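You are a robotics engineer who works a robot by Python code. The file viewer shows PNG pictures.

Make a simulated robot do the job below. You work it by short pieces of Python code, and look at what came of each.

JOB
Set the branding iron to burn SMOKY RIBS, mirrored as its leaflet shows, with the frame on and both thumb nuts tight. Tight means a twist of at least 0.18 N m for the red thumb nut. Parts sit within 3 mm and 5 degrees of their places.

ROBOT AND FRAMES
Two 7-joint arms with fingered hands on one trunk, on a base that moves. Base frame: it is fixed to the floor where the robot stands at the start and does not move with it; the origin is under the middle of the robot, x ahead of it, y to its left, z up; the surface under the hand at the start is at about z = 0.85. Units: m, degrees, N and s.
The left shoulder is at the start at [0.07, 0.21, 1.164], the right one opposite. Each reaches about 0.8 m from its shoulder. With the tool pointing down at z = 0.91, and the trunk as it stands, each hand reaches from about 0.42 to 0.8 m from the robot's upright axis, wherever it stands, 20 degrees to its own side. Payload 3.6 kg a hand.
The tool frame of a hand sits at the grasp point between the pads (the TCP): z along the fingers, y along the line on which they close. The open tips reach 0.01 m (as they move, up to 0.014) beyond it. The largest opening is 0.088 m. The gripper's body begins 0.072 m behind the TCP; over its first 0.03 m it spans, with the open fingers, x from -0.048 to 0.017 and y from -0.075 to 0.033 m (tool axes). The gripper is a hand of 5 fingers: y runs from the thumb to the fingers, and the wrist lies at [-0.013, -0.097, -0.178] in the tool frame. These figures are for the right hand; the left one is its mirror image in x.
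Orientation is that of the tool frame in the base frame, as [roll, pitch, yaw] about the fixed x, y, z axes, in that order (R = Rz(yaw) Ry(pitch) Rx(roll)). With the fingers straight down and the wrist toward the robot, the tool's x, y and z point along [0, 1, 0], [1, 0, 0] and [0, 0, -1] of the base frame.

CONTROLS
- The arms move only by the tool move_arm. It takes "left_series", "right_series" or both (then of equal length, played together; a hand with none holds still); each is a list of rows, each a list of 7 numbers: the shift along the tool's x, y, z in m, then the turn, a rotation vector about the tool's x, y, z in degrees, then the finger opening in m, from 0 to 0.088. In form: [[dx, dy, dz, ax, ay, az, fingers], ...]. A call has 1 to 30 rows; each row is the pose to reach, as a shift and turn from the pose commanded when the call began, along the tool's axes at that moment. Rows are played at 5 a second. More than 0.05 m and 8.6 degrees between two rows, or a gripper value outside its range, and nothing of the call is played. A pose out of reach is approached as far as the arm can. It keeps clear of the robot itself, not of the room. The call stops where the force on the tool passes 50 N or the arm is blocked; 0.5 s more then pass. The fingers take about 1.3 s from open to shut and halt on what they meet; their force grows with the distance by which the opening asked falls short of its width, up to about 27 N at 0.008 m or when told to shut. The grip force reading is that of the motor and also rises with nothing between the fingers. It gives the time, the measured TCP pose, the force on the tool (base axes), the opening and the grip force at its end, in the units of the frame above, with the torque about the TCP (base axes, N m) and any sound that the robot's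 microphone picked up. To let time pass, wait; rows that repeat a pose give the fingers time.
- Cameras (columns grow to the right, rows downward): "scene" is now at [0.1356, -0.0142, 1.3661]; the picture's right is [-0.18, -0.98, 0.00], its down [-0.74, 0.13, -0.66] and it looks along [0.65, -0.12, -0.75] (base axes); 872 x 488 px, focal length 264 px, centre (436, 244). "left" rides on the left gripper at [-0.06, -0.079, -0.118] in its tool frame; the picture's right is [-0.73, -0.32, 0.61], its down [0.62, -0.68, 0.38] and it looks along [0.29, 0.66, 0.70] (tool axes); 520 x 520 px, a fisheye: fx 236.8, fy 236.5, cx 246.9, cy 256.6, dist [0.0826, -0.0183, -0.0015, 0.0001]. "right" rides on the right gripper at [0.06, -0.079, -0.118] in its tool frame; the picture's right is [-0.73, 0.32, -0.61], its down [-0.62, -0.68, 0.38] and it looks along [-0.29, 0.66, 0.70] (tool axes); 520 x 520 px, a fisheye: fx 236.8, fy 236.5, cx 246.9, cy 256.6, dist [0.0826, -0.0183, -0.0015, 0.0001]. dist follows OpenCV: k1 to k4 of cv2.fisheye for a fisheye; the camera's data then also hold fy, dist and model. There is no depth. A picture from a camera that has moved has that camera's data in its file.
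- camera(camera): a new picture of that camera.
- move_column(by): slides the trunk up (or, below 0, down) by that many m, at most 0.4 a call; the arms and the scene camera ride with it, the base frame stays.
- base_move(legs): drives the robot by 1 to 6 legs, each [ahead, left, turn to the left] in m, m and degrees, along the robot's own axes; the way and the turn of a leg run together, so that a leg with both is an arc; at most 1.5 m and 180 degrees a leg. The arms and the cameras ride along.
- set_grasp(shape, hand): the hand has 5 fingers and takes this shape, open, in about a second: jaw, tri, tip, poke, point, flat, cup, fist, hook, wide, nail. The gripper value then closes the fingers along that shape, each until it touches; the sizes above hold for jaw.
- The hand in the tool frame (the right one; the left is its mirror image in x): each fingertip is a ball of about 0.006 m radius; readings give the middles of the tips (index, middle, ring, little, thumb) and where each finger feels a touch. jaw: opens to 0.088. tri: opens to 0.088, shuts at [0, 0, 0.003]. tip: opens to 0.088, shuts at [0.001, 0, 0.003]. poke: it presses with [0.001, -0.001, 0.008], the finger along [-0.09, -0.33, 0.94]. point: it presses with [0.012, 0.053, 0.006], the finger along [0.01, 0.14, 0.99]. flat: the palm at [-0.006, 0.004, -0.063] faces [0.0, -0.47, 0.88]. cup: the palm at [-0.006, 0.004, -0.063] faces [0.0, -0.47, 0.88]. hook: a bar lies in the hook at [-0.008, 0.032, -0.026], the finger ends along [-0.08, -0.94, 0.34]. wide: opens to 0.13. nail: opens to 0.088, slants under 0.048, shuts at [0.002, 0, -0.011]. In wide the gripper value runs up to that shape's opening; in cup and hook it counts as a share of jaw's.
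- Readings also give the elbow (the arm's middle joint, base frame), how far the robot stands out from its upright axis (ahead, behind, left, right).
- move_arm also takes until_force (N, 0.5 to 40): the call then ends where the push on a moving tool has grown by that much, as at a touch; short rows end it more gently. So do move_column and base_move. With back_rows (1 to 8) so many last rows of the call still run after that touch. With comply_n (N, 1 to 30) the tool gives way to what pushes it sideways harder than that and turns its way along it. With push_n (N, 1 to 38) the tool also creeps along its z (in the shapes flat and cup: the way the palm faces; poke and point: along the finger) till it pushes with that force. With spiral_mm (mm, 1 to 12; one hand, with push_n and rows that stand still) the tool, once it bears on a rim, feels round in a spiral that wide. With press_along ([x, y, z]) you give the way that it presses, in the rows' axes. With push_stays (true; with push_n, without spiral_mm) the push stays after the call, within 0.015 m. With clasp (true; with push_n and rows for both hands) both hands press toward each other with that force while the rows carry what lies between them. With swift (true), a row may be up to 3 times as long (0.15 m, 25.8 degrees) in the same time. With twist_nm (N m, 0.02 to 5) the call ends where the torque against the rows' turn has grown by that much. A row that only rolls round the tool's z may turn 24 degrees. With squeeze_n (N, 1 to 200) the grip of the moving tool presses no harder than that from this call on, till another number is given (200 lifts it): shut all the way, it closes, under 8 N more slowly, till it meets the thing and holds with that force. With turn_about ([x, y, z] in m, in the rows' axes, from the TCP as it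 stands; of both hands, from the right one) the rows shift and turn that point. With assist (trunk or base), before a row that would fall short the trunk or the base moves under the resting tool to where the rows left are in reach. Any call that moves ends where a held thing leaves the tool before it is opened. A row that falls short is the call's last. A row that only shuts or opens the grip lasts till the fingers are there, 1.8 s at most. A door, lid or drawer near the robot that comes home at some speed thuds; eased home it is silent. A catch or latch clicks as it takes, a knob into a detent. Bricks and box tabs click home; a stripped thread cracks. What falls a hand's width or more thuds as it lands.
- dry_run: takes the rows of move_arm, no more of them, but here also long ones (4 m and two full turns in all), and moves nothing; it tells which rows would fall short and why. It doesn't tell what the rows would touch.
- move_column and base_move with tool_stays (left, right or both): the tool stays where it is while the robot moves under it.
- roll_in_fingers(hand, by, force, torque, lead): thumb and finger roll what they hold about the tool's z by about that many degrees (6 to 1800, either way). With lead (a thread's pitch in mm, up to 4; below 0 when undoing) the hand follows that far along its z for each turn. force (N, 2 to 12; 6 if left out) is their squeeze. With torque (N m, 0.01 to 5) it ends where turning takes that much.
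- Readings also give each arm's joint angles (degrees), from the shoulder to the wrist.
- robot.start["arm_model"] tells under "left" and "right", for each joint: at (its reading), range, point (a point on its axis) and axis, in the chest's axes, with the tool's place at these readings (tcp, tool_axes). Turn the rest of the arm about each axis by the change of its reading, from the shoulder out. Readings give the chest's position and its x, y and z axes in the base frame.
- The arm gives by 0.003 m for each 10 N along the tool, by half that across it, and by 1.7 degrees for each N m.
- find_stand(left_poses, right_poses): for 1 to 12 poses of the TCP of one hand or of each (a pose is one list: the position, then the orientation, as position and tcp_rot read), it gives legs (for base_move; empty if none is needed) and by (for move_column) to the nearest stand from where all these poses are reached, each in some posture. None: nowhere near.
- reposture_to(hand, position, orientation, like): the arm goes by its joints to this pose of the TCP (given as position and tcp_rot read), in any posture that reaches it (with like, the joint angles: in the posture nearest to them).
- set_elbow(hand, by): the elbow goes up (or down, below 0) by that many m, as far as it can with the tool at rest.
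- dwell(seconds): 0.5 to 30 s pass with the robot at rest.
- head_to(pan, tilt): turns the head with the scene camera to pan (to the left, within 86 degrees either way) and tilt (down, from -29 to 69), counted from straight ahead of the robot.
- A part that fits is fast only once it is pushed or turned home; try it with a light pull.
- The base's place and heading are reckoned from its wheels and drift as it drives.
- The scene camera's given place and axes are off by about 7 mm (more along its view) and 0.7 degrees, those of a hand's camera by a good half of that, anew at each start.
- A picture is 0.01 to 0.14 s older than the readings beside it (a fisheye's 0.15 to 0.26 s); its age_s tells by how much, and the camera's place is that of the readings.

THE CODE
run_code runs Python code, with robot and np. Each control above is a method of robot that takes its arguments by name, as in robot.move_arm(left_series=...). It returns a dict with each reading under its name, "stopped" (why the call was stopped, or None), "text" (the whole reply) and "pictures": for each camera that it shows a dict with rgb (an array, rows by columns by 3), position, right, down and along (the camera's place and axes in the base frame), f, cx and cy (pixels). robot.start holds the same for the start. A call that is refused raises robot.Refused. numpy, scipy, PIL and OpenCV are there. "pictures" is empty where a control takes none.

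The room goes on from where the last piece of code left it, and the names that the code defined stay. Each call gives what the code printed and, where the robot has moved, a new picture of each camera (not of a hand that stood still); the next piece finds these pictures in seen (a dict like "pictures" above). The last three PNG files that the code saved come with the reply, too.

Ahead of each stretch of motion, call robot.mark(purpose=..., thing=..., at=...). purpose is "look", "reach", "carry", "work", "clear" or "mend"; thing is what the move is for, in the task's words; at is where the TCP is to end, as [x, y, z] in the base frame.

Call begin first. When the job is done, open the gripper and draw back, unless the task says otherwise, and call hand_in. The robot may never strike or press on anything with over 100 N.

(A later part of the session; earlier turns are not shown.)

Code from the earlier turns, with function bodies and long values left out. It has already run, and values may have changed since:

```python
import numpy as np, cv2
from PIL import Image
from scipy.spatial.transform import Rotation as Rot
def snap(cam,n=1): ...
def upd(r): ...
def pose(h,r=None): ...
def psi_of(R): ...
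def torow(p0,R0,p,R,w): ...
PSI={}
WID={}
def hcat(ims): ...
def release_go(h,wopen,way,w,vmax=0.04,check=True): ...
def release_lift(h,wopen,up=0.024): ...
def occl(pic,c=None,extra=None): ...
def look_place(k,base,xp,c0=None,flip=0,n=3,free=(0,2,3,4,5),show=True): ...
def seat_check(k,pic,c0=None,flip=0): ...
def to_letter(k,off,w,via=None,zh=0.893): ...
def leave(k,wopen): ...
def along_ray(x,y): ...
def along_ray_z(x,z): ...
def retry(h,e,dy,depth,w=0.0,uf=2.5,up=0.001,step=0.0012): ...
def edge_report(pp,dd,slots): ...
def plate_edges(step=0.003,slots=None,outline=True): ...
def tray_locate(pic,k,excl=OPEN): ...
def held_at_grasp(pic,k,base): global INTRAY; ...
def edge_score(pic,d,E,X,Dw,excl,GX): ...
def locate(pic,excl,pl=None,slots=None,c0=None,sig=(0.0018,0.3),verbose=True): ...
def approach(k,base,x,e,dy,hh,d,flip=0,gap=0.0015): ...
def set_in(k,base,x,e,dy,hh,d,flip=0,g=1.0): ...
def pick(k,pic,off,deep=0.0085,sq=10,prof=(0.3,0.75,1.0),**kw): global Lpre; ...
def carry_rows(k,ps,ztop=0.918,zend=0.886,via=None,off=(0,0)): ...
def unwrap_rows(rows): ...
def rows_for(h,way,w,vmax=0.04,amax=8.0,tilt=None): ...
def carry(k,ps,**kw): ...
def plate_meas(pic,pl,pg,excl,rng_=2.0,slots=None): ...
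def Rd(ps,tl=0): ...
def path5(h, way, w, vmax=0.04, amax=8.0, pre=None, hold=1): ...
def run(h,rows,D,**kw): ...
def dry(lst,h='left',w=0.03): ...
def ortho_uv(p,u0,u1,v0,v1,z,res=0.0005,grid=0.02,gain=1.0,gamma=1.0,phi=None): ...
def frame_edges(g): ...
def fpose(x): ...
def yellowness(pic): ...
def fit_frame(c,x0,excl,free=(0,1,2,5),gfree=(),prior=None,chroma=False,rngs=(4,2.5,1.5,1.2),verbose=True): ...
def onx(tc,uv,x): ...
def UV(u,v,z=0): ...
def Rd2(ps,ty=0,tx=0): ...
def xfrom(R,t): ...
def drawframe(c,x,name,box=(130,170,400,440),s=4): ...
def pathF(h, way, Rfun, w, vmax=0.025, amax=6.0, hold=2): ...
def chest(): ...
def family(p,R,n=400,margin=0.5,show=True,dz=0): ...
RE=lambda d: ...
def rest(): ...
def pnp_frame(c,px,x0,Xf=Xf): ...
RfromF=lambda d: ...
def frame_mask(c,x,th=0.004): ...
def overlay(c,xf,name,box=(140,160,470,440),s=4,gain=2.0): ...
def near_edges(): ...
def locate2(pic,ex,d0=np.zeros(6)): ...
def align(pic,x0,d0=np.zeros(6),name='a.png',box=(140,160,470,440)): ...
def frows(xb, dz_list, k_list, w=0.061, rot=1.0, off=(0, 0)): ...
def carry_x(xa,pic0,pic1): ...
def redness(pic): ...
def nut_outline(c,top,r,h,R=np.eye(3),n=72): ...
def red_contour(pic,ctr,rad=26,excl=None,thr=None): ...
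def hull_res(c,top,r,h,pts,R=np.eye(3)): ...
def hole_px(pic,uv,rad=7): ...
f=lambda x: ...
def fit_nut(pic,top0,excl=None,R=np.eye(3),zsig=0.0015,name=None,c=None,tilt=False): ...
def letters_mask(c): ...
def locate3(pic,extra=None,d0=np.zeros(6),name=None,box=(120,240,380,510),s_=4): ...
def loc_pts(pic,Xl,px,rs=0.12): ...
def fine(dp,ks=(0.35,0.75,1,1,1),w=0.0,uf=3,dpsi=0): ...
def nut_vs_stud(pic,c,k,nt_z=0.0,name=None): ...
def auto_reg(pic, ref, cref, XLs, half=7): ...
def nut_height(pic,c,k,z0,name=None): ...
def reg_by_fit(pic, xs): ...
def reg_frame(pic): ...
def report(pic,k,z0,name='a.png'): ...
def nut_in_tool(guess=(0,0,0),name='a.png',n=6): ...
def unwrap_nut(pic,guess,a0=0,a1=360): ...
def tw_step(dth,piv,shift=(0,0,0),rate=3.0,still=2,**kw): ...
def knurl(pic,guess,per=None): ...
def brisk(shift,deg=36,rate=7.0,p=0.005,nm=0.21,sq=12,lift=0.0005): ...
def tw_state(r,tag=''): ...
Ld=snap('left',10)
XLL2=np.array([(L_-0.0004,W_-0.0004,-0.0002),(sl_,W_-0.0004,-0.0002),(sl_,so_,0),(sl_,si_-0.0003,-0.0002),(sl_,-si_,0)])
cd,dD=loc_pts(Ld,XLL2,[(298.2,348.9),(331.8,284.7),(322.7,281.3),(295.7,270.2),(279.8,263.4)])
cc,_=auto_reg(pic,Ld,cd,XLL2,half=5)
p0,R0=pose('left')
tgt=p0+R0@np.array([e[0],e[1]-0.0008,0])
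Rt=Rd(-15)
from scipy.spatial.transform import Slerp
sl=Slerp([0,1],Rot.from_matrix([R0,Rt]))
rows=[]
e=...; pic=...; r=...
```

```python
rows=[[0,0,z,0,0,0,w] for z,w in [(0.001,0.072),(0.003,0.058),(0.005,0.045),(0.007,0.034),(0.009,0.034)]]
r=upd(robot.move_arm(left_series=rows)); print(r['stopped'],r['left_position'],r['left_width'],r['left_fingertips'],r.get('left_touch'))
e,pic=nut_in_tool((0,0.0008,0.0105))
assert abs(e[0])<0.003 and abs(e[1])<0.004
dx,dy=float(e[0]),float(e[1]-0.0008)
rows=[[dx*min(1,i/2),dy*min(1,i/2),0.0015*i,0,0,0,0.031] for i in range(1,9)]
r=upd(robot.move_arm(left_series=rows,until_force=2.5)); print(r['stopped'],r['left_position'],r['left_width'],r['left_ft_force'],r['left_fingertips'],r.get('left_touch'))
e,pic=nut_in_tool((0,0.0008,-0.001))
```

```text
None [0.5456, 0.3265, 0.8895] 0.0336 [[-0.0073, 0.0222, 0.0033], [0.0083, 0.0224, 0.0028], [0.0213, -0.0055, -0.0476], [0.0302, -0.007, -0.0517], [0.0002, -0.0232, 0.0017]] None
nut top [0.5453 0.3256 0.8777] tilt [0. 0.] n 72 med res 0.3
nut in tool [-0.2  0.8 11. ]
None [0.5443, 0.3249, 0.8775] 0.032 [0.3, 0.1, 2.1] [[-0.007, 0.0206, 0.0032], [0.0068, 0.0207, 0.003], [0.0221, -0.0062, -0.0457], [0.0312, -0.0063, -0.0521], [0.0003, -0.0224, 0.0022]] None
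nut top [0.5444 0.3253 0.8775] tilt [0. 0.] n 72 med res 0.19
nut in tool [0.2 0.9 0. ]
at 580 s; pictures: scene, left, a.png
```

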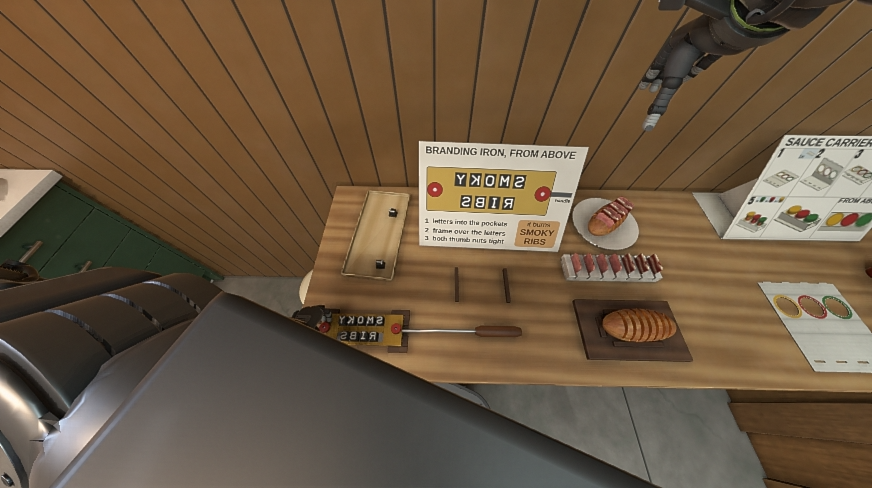

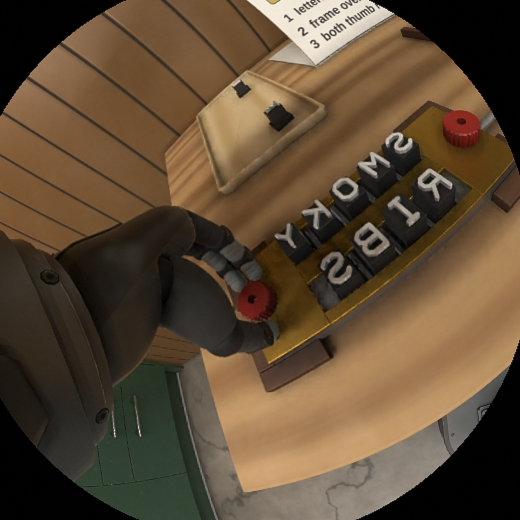

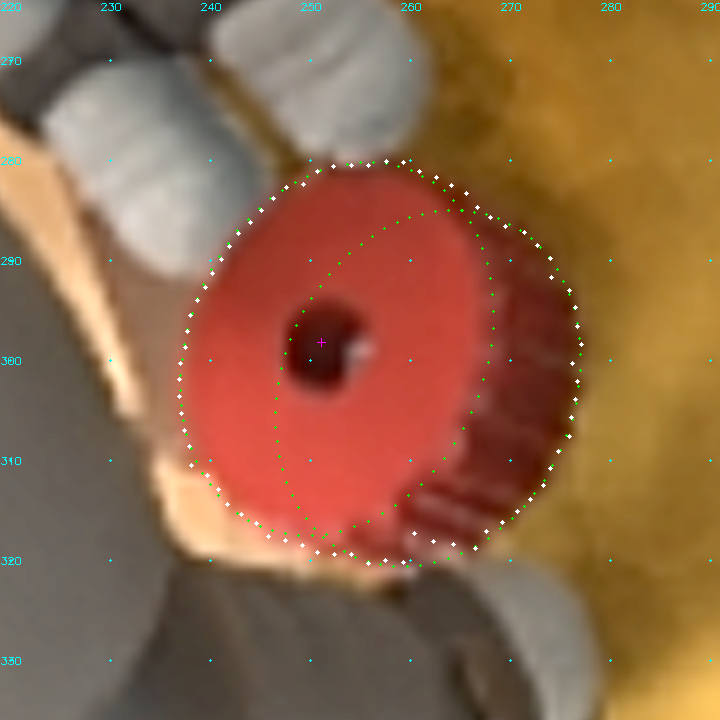

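```python
robot.mark(purpose='work',thing='red thumb nut',at=[0.5443,0.3249,0.878])
r=brisk([e[0],e[1]-0.0008,0],deg=40,rate=5,p=0.004,nm=0.22,sq=14)
print([l for l in r['text'].split('\n') if not l.startswith(('right','chest','head','stands','robot','trunk'))])
Lh=snap('left',6)
Image.fromarray(cv2.resize(Lh['rgb'][230:380,180:330],None,fx=6,fy=6,interpolation=cv2.INTER_CUBIC)).save('a.png')
```

```text
shut psi -14.8 F [-0.3  0.4 -0.9] Mz 0.01 grip 14.1 w 0.021 tips [[-6.9, 13.3, 1.8], [7.0, 15.1, 1.7], [-1.2, -12.5, 1.2]] touch [[-0.0073, 0.0124, 0.0024], [0.0041, 0.0133, 0.0081], [-0.001, -0.0118, 0.0008]] None
twist psi -54.7 F [-0.7  1.5 -0.1] Mz 0.18 grip 13.6 w 0.0184 tips [[-8.7, 15.5, 2.8], [7.8, 13.9, 2.7], [-2.3, -11.5, 0.7]] touch [[-0.0072, 0.0125, 0.0026], [0.0044, 0.0127, 0.0095], [-0.0011, -0.0099, 0.0014]] None
[]
['time_s: 583.4', 'left_position: [0.547, 0.327, 0.8786]', 'left_tcp_rot: [179.9, 0.0, 35.3]', 'left_ft_force: [0.3, -1.6, 0.1]', 'left_moment: [-0.02, -0.07, 0.18]', 'left_width: 0.0184', 'left_finger_force: 13.6', 'left_shape: tri', 'left_fingertips: [[-0.0087, 0.0155, 0.0028], [0.0078, 0.0139, 0.0027], [0.0208, -0.0026, -0.0542], [0.0315, -0.0052, -0.0591], [-0.0023, -0.0115, 0.0007]]', 'left_touch: [[-0.0072, 0.0125, 0.0026], [0.0044, 0.0127, 0.0095], -, -, [-0.0011, -0.0099, 0.0014]]', 'left_joint angles: [-41.7, 84.7, -44.7, 115.3, 111.5, 33.0, -52.1]', 'left_elbow: [0.5461, 0.5233, 1.3235]', "left joints allow a turn about the tool's z of: [30.0, -120.0]"]
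at 583 s; pictures: scene, left, a.png
```

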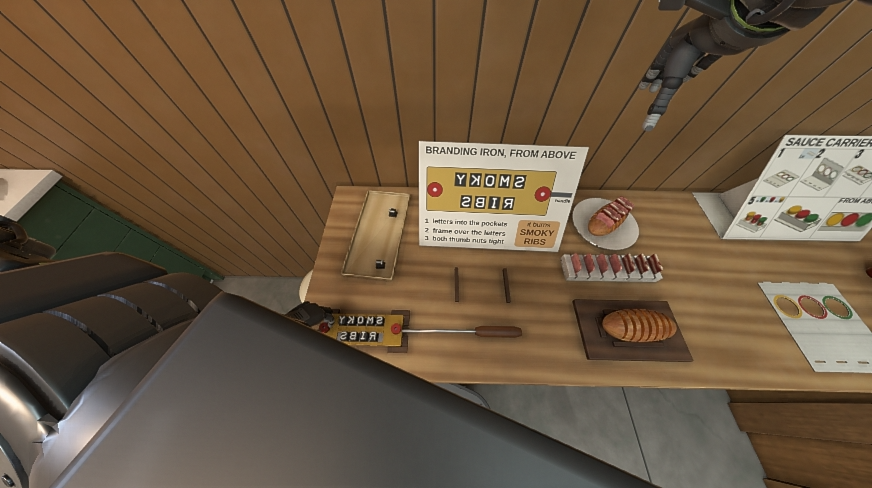

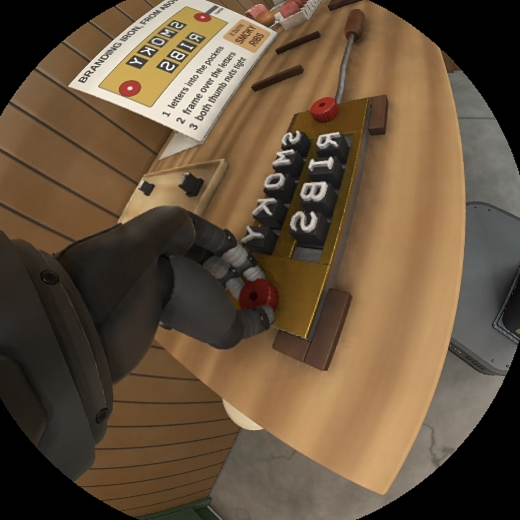

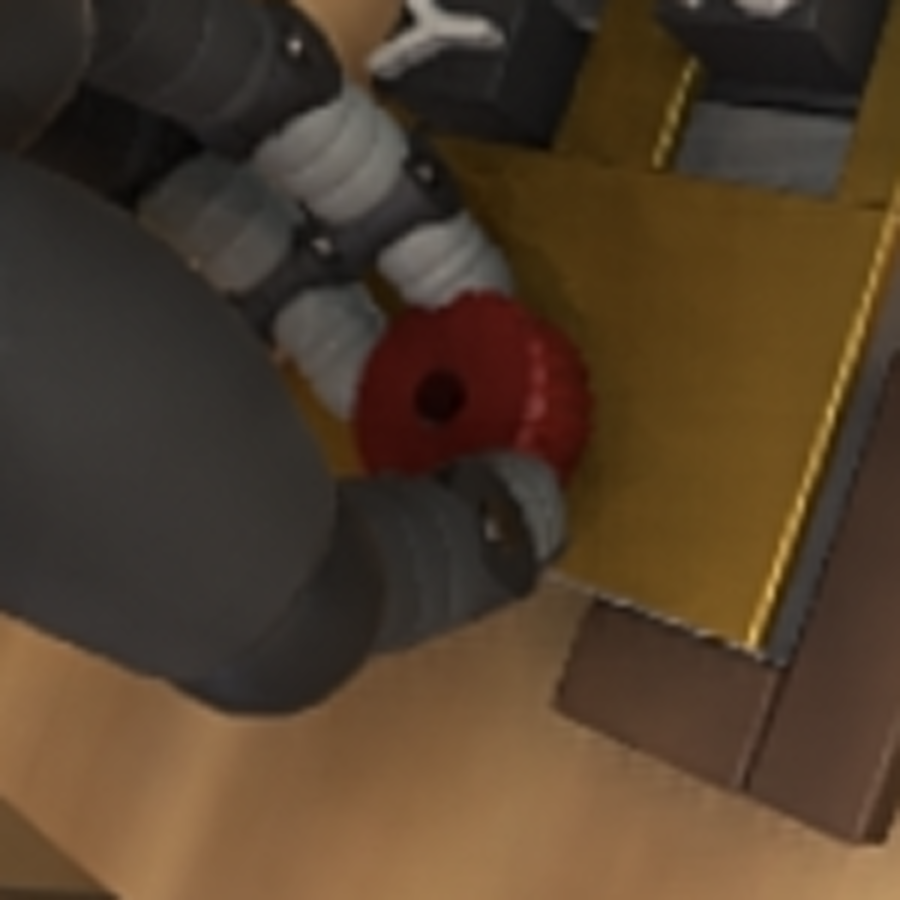

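```python
piv=np.array([0,0.003,0.]); rows=[]
for i in range(1,7):
    a=5.0*i; t=piv-Rot.from_euler('z',a,degrees=True).as_matrix()@piv; rows.append([*map(float,t),0,0,float(a),0.0])
r=upd(robot.move_arm(left_series=rows,twist_nm=0.06)); tw_state(r,'twist')
print([l for l in r['text'].split('\n') if not l.startswith(('right','chest','head','stands','robot','trunk'))])
ms=[]
for i in range(8):
    q=robot.camera(camera='left'); ms.append(q.get('left_moment'))
print(ms, q['text'][:300])
Li=q['pictures']['left']
Image.fromarray(cv2.resize(Li['rgb'][230:380,180:330],None,fx=6,fy=6,interpolation=cv2.INTER_CUBIC)).save('a.png')
```

```text
twist psi -85.1 F [  8.9   3.3 -12.2] Mz 0.08 grip 14.3 w 0.0094 tips [[-7.1, 13.9, 4.3], [8.2, 4.2, 0.3], [2.7, 3.5, -4.0]] touch [[-0.0072, 0.0142, 0.0049], None, [0.0039, 0.0025, 0.0017]] None
['time_s: 585.1', 'left_position: [0.5554, 0.3259, 0.8797]', 'left_tcp_rot: [-179.9, -0.3, 4.9]', 'left_ft_force: [9.1, -2.6, 12.2]', 'left_moment: [-0.03, -0.1, 0.08]', 'left_width: 0.0094', 'left_finger_force: 14.3', 'left_shape: tri', 'left_fingertips: [[-0.0071, 0.0139, 0.0043], [0.0082, 0.0042, 0.0003], [0.0208, -0.0026, -0.0542], [0.0315, -0.0052, -0.0591], [0.0027, 0.0035, -0.004]]', 'left_touch: [[-0.0072, 0.0142, 0.0049], -, -, -, [0.0039, 0.0025, 0.0017]]', 'left_joint angles: [-36.4, 88.0, -44.3, 109.8, 64.5, 16.1, -26.2]', 'left_elbow: [0.5571, 0.5153, 1.3382]', "left joints allow a turn about the tool's z of: [0.0, -150.0]"]
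[None, None, None, None, None, None, None, None] taken
at 585 s; pictures: scene, left, a.png
```

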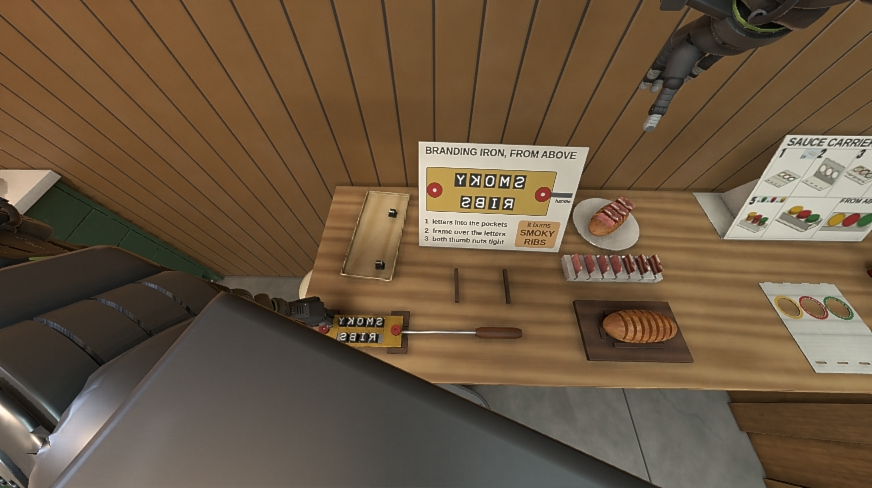

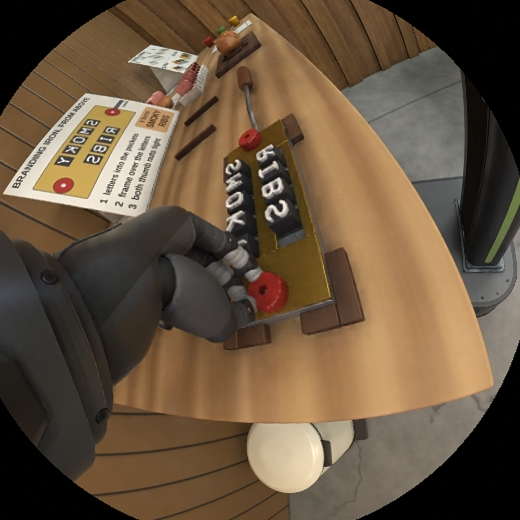

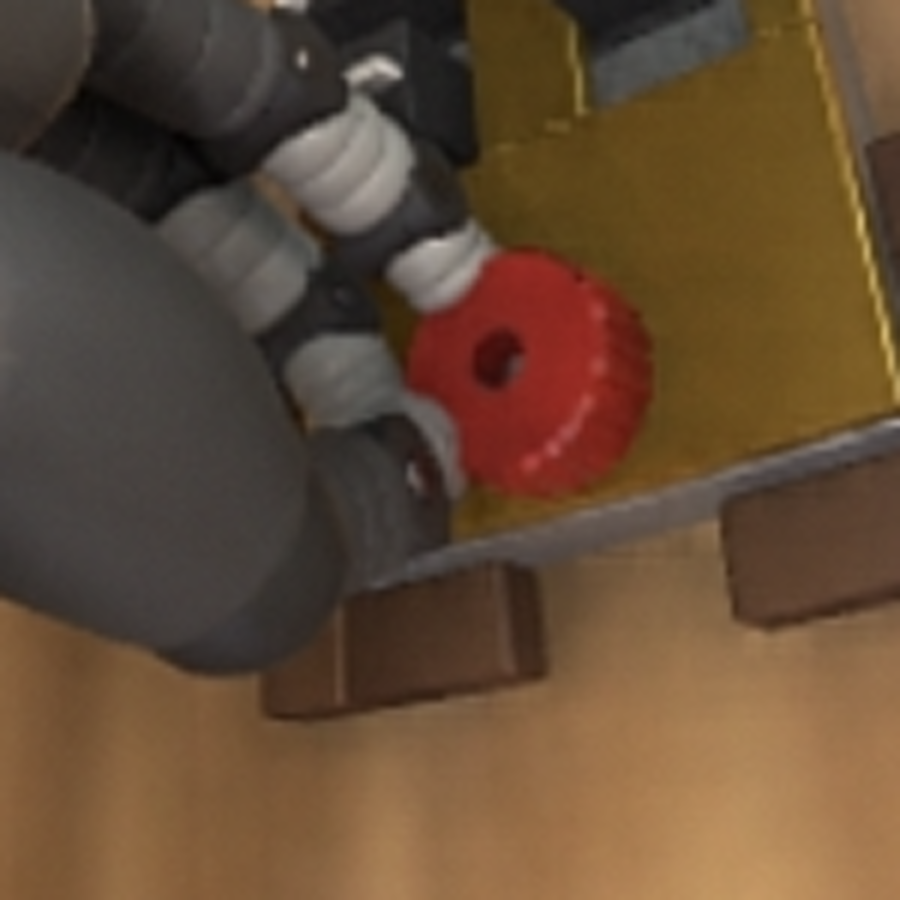

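```python
p0,R0=pose('left')
robot.mark(purpose='mend',thing='red thumb nut',at=[0.5445,0.325,0.890])
rows=[[0,0,-0.002,0,0,0,0.020],[0,0,-0.006,0,0,0,0.030],[0,0,-0.011,0,0,0,0.034],[0,0,-0.015,0,0,0,0.034]]
r=upd(robot.move_arm(left_series=rows)); tw_state(r,'up'); print(r['left_position'],r['left_tcp_rot'])
p0,R0=pose('left'); ps=psi_of(R0)
e,pic=nut_in_tool((-0.006,0.0,0.015))
```

```text
up psi -85.0 F [-0.1 -0.2 -0.4] Mz -0.01 grip 0.1 w 0.0361 tips [[-8.2, 22.8, 3.3], [6.5, 22.7, 3.2], [-0.4, -25.7, 1.8]] touch None None
[0.5475, 0.3287, 0.8932] [-179.6, 0.0, 5.0]
nut top [0.5455 0.3259 0.8798] tilt [0. 0.] n 72 med res 0.22
nut in tool [-3.1  2.9 12.4]
at 587 s; pictures: scene, left, a.png
```

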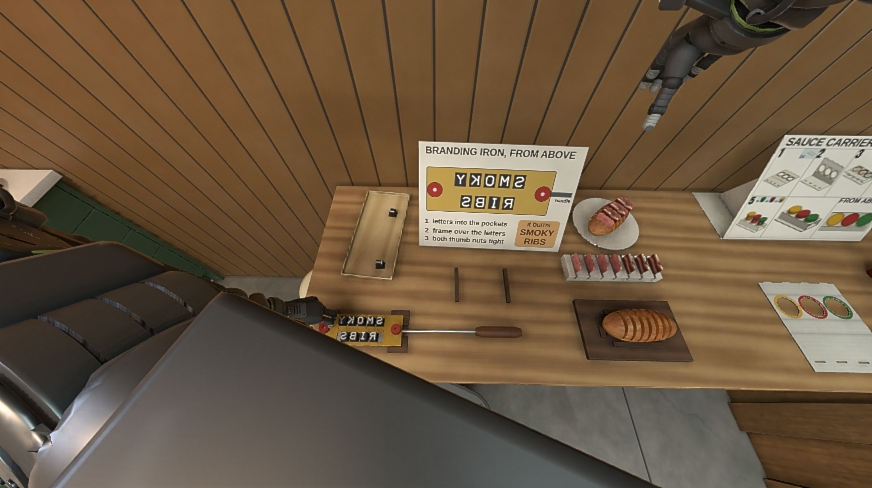

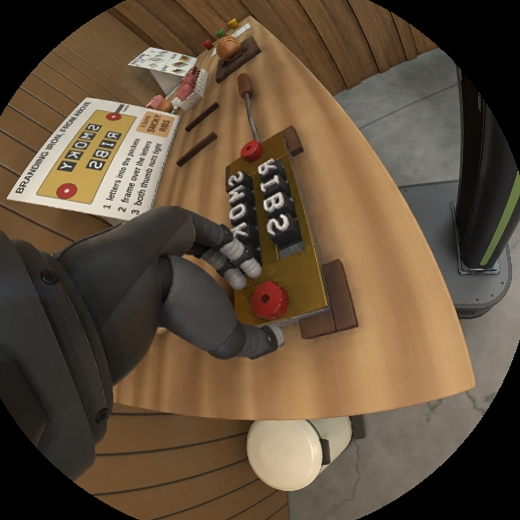

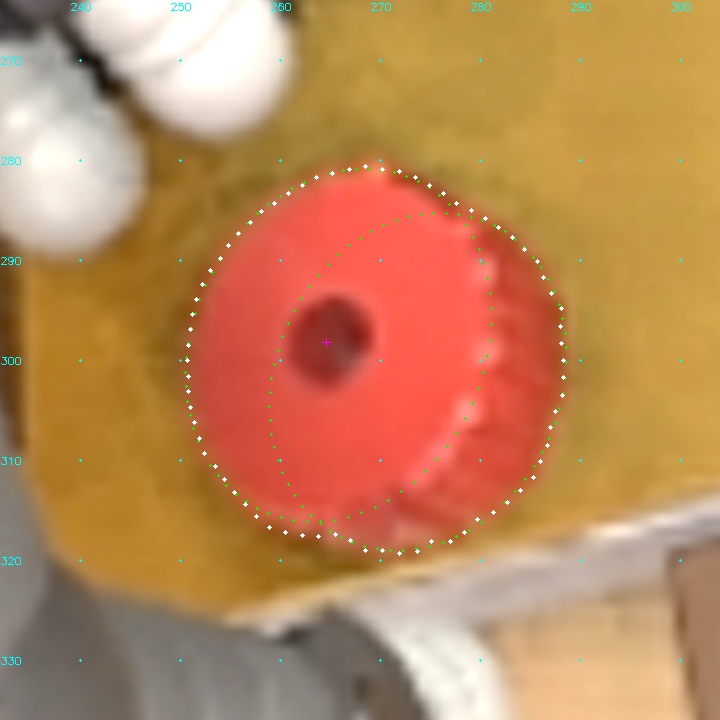

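```python
p0,R0=pose('left'); Rt=Rd(-12); tgt=np.array([0.5447,0.3258,0.8905])
sl=Slerp([0,1],Rot.from_matrix([R0,Rt])); inc=np.ones(11); inc[:2]=[0.4,0.8]; inc[-2:]=[0.8,0.4]; ks=np.cumsum(inc)/inc.sum()
rows=[]
for k in np.clip(ks,0,1):
    p=p0+(tgt-p0)*k; p[2]=p0[2]+(tgt[2]-p0[2])*k**3+0.002*np.sin(np.pi*k); rows.append(torow(p0,R0,p,sl(k).as_matrix(),0.034))
rows.append(list(rows[-1]))
r=upd(robot.move_arm(left_series=rows)); tw_state(r,'back'); print(r['left_position'],r['left_tcp_rot'],r['left_joint angles']); PSI['left']=-12
e,pic=nut_in_tool((0,0.0008,0.012))
```

```text
back psi -11.9 F [-0.  -0.1 -0.3] Mz 0.01 grip 0.0 w 0.0361 tips [[-8.2, 22.8, 3.3], [6.5, 22.7, 3.2], [0.9, -24.1, 2.2]] touch None None
[0.5461, 0.3248, 0.8914] [179.9, 0.4, 78.1] [-38.4, 78.2, -47.8, 125.3, 142.0, 61.4, -50.9]
nut top [0.5471 0.3252 0.879 ] tilt [0. 0.] n 72 med res 0.25
nut in tool [-0.5 -0.  11.8]
at 589 s; pictures: scene, left, a.png
```

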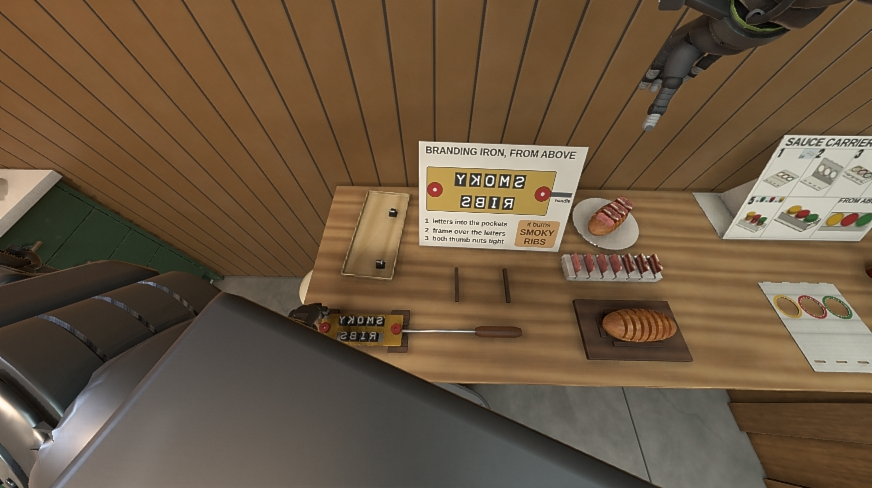

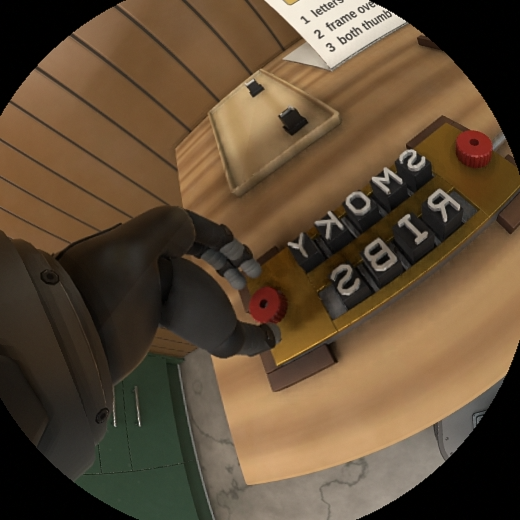

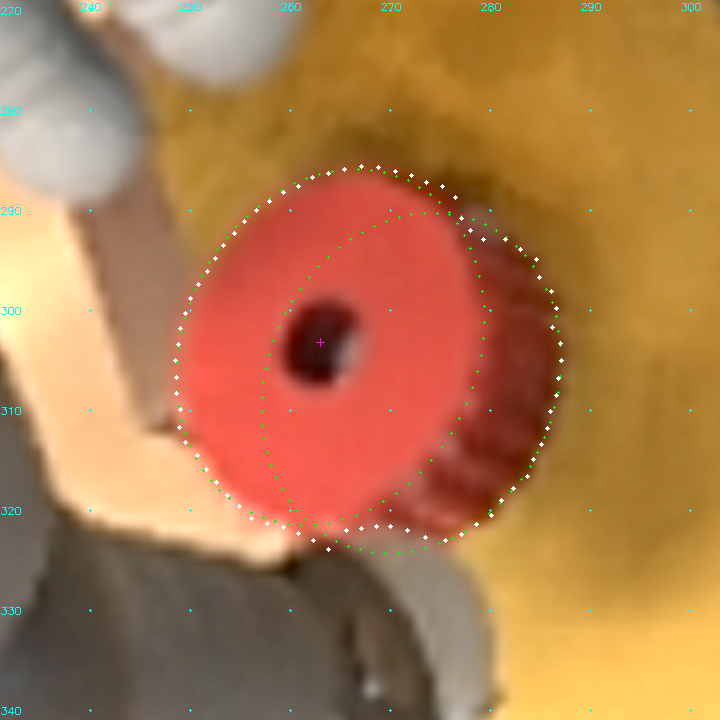

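```python
dx,dy=float(e[0]),float(e[1]-0.0008)
robot.mark(purpose='mend',thing='red thumb nut',at=[0.5455,0.3245,0.878])
rows=[[dx*min(1,i/2),dy*min(1,i/2),0.0016*i,0,0,0,0.031] for i in range(1,9)]
r=upd(robot.move_arm(left_series=rows,until_force=2.5)); print(r['stopped'],r['left_position'],r['left_width'],r['left_ft_force'],r['left_fingertips'],r.get('left_touch'))
e,pic=nut_in_tool((0,0.0008,-0.0005))
```

```text
None [0.5443, 0.3248, 0.879] 0.0318 [-0.3, -0.6, -0.3] [[-0.0072, 0.0221, 0.0034], [0.0073, 0.0224, 0.0025], [0.0216, -0.006, -0.0469], [0.0308, -0.007, -0.0513], [-0.0004, -0.022, 0.0024]] None
nut top [0.5434 0.3255 0.8768] tilt [0. 0.] n 72 med res 0.25
nut in tool [-0.3  0.6  0.3]
at 591 s; pictures: scene, left, a.png
```

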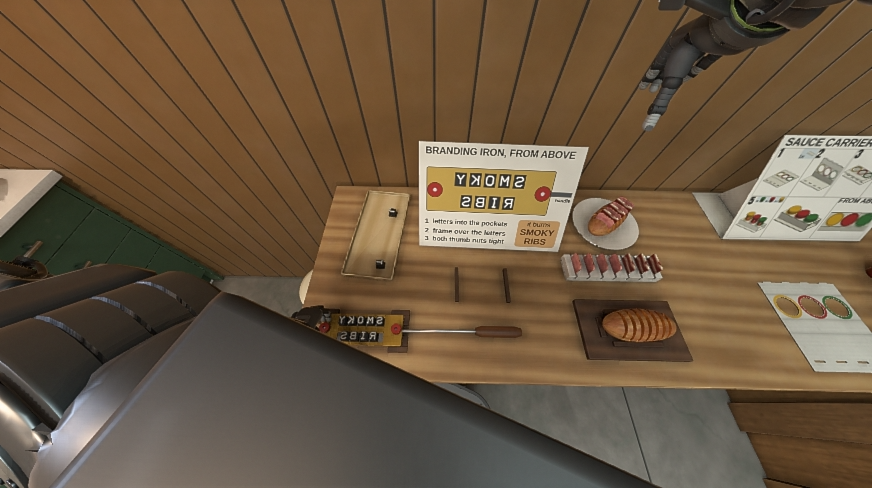

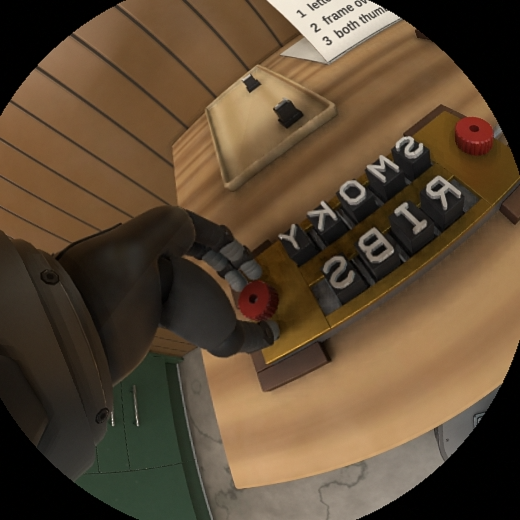

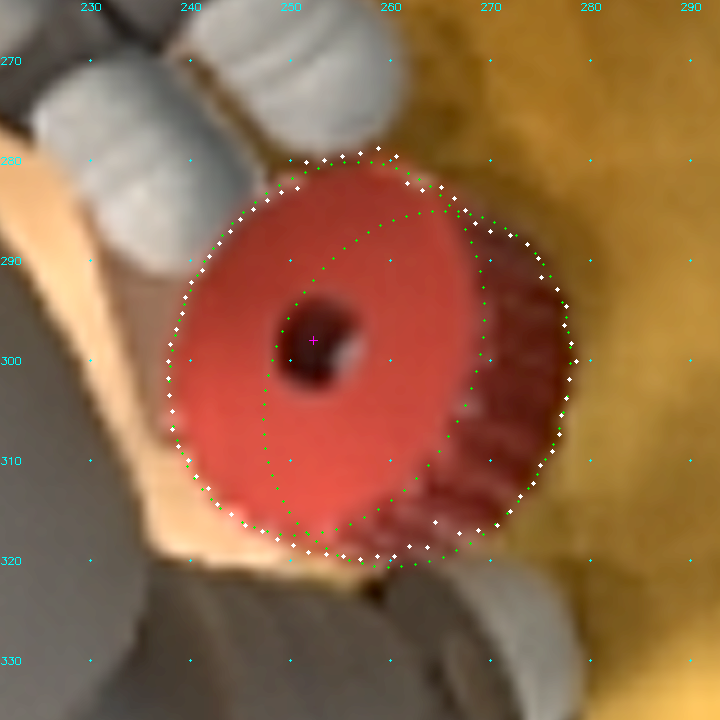

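```python
robot.mark(purpose='work',thing='red thumb nut',at=[0.5443,0.3248,0.878])
r=brisk([e[0],e[1]-0.0008,0.0007],deg=40,rate=5,p=0.004,nm=0.22,sq=14)
print([l for l in r['text'].split('\n') if not l.startswith(('right','chest','head','stands','robot','trunk'))])
Lh=snap('left',6)
Image.fromarray(cv2.resize(Lh['rgb'][230:380,180:330],None,fx=6,fy=6,interpolation=cv2.INTER_CUBIC)).save('a.png')
```

```text
shut psi -12.0 F [  2.7   0.5 -10. ] Mz 0.02 grip 8.2 w 0.0152 tips [[-7.3, 16.0, 2.8], [7.6, 16.5, 3.1], [0.4, -12.3, 2.4]] touch None None
twist psi -52.0 F [ 5.4 -3.6 -8. ] Mz 0.08 grip 14.2 w 0.0116 tips [[-8.2, 13.9, 3.7], [8.1, 8.1, 2.4], [-2.8, -10.0, 1.6]] touch None None
[]
['time_s: 594.8', 'left_position: [0.5474, 0.3284, 0.8777]', 'left_tcp_rot: [179.4, 0.2, 38.0]', 'left_ft_force: [2.0, 6.2, 7.9]', 'left_moment: [-0.17, 0.04, 0.08]', 'left_width: 0.0116', 'left_finger_force: 14.2', 'left_shape: tri', 'left_fingertips: [[-0.0082, 0.0139, 0.0037], [0.0081, 0.0081, 0.0024], [0.0205, -0.0043, -0.0554], [0.0319, -0.0049, -0.0591], [-0.0028, -0.01, 0.0016]]', 'left_joint angles: [-36.6, 84.6, -50.5, 115.5, 112.9, 35.4, -51.2]', 'left_elbow: [0.5469, 0.5193, 1.3223]', "left joints allow a turn about the tool's z of: [30.0, -110.0]"]
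at 595 s; pictures: scene, left, a.png
```

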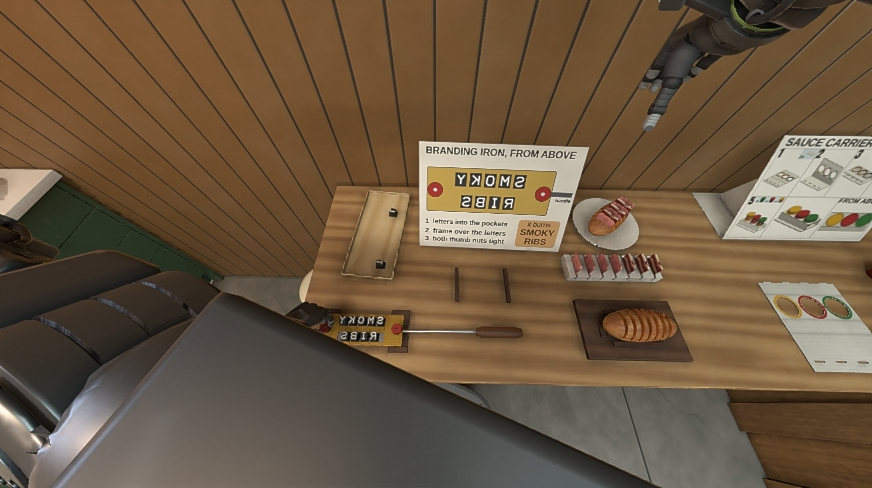

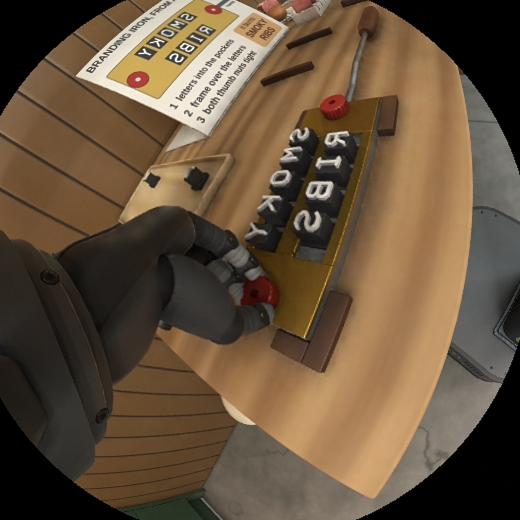

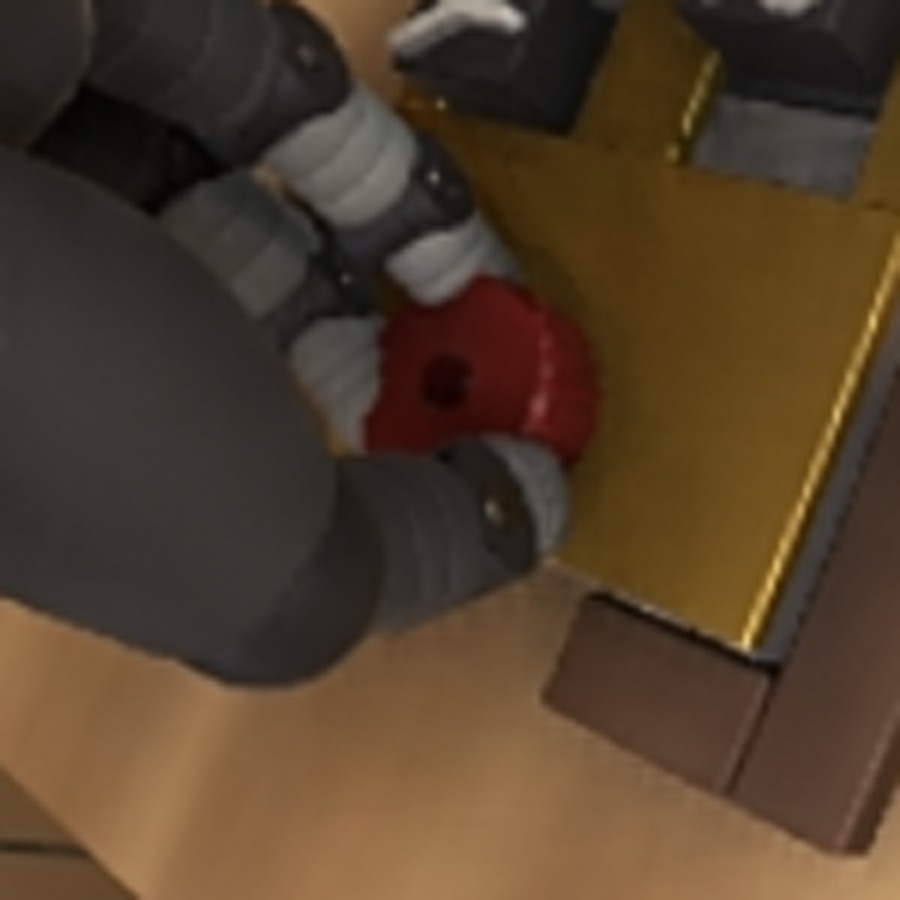

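```python
robot.mark(purpose='mend',thing='red thumb nut',at=[0.5445,0.325,0.882])
piv=np.array([0,0.004,0.]); rows=[[0,0,-0.002,0,0,0,0.024],[0,0,-0.004,0,0,0,0.036],[0,0,-0.005,0,0,0,0.036]]
for a in [-3,-10,-18,-26,-33,-38,-40]:
    t=piv-Rot.from_euler('z',a,degrees=True).as_matrix()@piv+[0,0,-0.005]; rows.append([*map(float,t),0,0,float(a),0.036])
rows.append(list(rows[-1]))
r=upd(robot.move_arm(left_series=rows)); tw_state(r,'back'); print(r['left_position'],r['left_tcp_rot'])
e,pic=nut_in_tool((0,0.0008,0.004))
cc,_=auto_reg(pic,Ld,cd,XLL2,half=5); nut_height(pic,cc,'L',0.8775)
```

```text
back psi -12.3 F [ 1.5  0.1 -0.1] Mz -0.02 grip 0.1 w 0.0357 tips [[-8.3, 23.8, 2.4], [7.7, 23.9, 2.8], [-0.5, -25.0, 3.4]] touch None None
[0.5443, 0.3254, 0.8819] [179.9, 0.3, 77.7]
nut top [0.5458 0.3241 0.8779] tilt [ 0. -0.] n 72 med res 0.22
nut in tool [-1.2  1.6  3.5]
tracked [0, 1, 2, 3, 4]
d [-1.5  1.2 -1.9] [-0.02 -0.01 -0.28] res px [ 0.3 -0.3 -0.1  0.1  0.   0.7  0.2 -0.3 -0.3 -0.3]
nut top [0.5444 0.3248 0.8761] tilt [-0. -0.] n 72 med res 0.19
on the stud axis: top z 0.8776 (res px [ 0.6 -1.3]); over the frame 11.3 mm
at 597 s; pictures: scene, left, a.png
```

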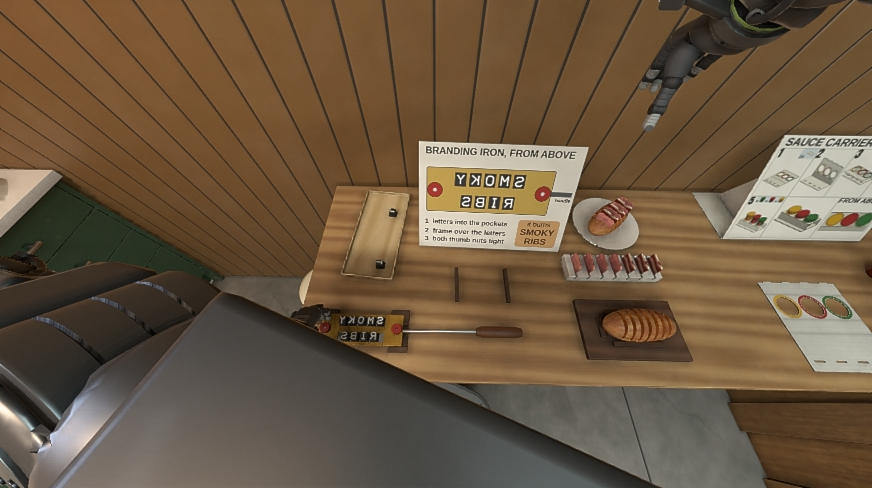

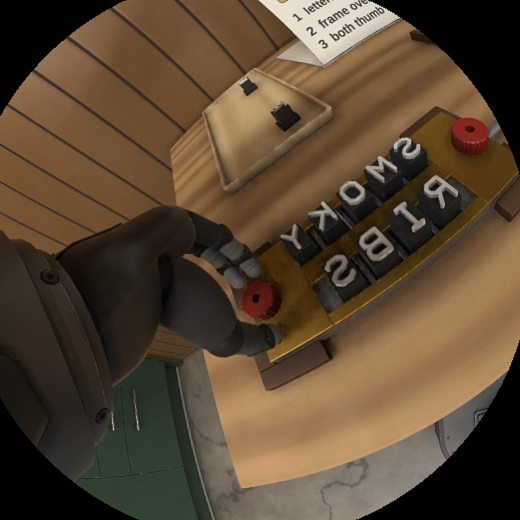

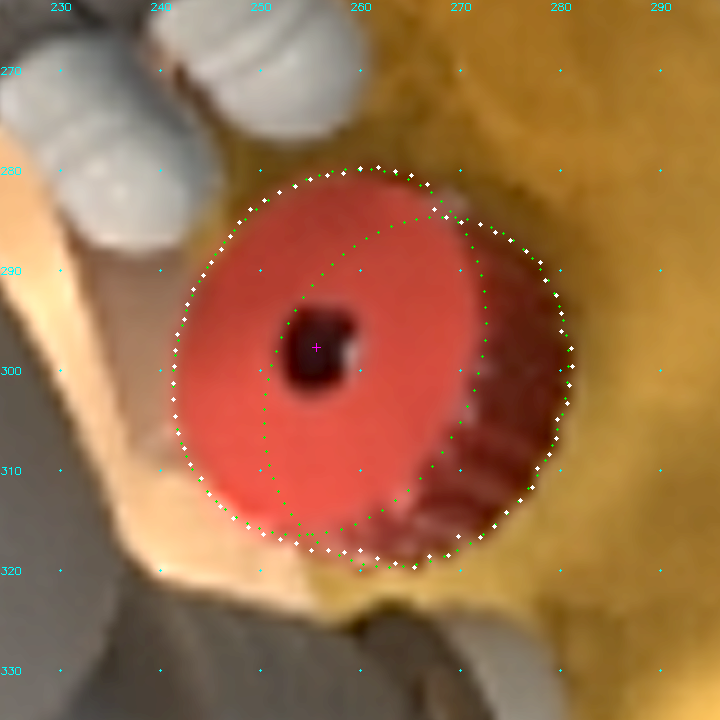

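```python
dx,dy=float(e[0]),float(e[1]-0.0008)
rows=[[dx*k,dy*k,0.003*kz,0,0,0,0.031] for k,kz in [(0.6,0.3),(1,0.7),(1,1),(1,1)]]
r=upd(robot.move_arm(left_series=rows,until_force=2.0)); tw_state(r,'down'); print(r['left_position'],r['left_ft_force'])
e,pic=nut_in_tool((0,0.0008,0.0005))
```

```text
down psi -12.3 F [ 0.6  0.1 -0.1] Mz 0.01 grip 0.0 w 0.03 tips [[-6.2, 20.7, 2.8], [6.7, 21.3, 3.9], [-0.1, -21.8, 3.1]] touch None None
[0.5453, 0.3224, 0.8782] [0.2, 0.6, 0.1]
nut top [0.5435 0.3237 0.8777] tilt [0. 0.] n 72 med res 0.22
nut in tool [-0.  -0.1  1. ]
at 598 s; pictures: scene, left, a.png
```

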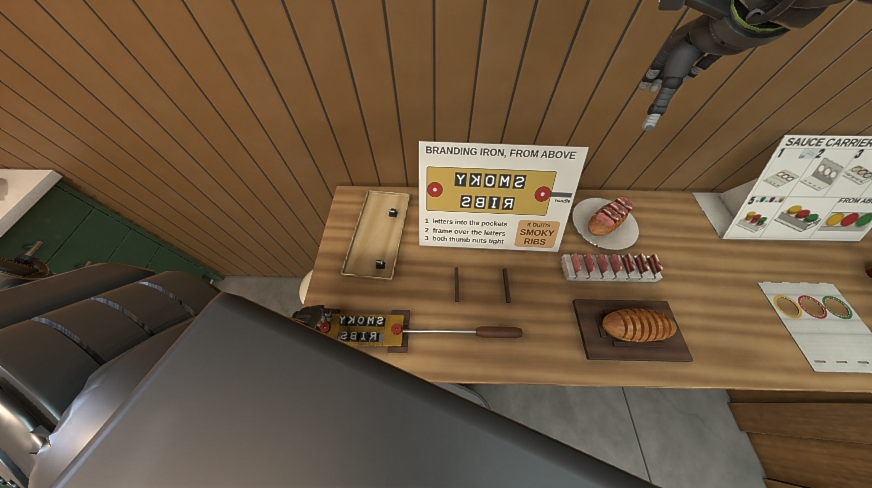

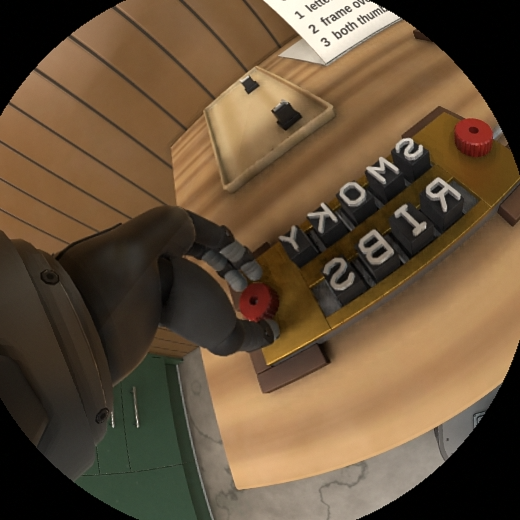

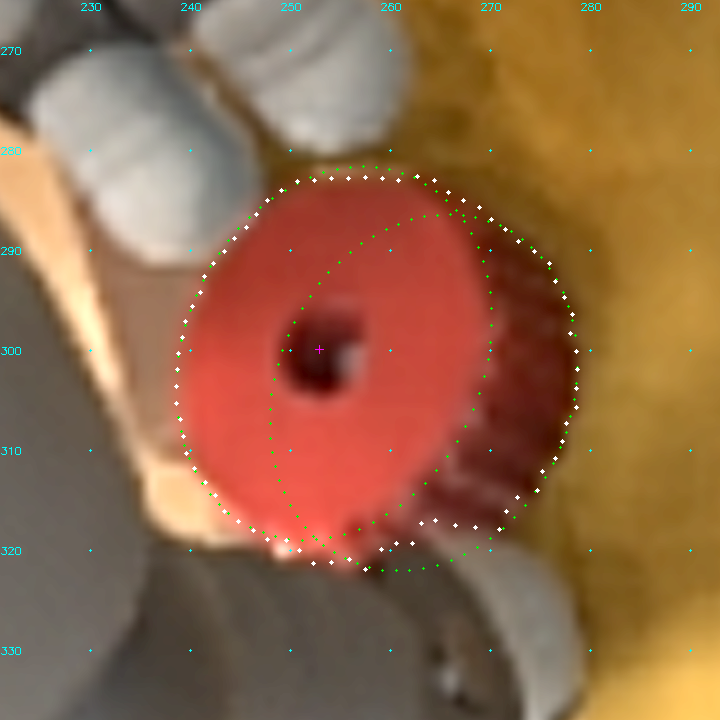

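```python
robot.mark(purpose='work',thing='red thumb nut',at=[0.5445,0.3235,0.878])
def grip_twist(shift,deg=40,rate=5,p=0.004,nm=0.22,sq=14,lift=0.0003):
    shift=np.array(shift,float); rows=[[*map(float,shift*0.7),0,0,0,0.027],[*map(float,shift),0,0,0,0.0]]
    r=upd(robot.move_arm(left_series=rows,squeeze_n=sq)); WID['left']=0.0; F,M,T=tw_state(r,'shut')
    tc=r.get('left_touch')
    if r['stopped'] or abs(F[2])>4.5 or r['left_finger_force']<sq-2.5 or tc is None or None in (tc[0],tc[1],tc[4]): print('not twisting'); return r
    n=int(np.ceil(deg/rate)); piv=np.array([0,p,0.]); rows=[]
    for i in range(1,n+1):
        a=deg*i/n; t=piv-Rot.from_euler('z',a,degrees=True).as_matrix()@piv-[0,0,lift]; rows.append([*map(float,t),0,0,float(a),0.0])
    r=upd(robot.move_arm(left_series=rows,twist_nm=nm)); tw_state(r,'twist'); print([l for l in r['text'].split('\n') if 'sound' in l or 'heard' in l]); return r
r=grip_twist([0,-0.0008,0.0003],deg=42,rate=5.3,p=0.004,nm=0.235,sq=16)
print(r['left_position'],r['left_moment'],r['left_ft_force'])
Lh=snap('left',6)
Image.fromarray(cv2.resize(Lh['rgb'][230:380,180:330],None,fx=6,fy=6,interpolation=cv2.INTER_CUBIC)).save('a.png')
```

```text
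shut psi -12.4 F [-0.2 -0.4  0.5] Mz -0.05 grip 16.0 w 0.0181 tips [[-6.2, 14.5, 4.0], [8.5, 14.3, 3.1], [0.3, -16.4, 2.3]] touch [[-0.0054, 0.0121, 0.0031], [0.0067, 0.0118, 0.0027], [-0.0004, -0.0127, 0.0019]] None
twist psi -42.2 F [ 2.5 -0.5 -0.3] Mz 0.25 grip 15.9 w 0.0181 tips [[-8.0, 16.3, 4.7], [8.8, 12.9, 2.7], [-5.0, -14.8, 2.7]] touch [[-0.0074, 0.0132, 0.0042], [0.0061, 0.0111, 0.0058], [-0.0037, -0.012, 0.0018]] stopped in row 7 (left hand): the torque grew by the amount asked; the commanded pose is now the measured one
   tail: ['stopped in row 7 (left hand): the torque grew by the amount asked; the commanded pose is now the measured one']
[]
[0.5459, 0.3252, 0.8783] [0.05, -0.09, 0.25] [1.3, 2.2, 0.3]
at 602 s; pictures: scene, left, a.png
```

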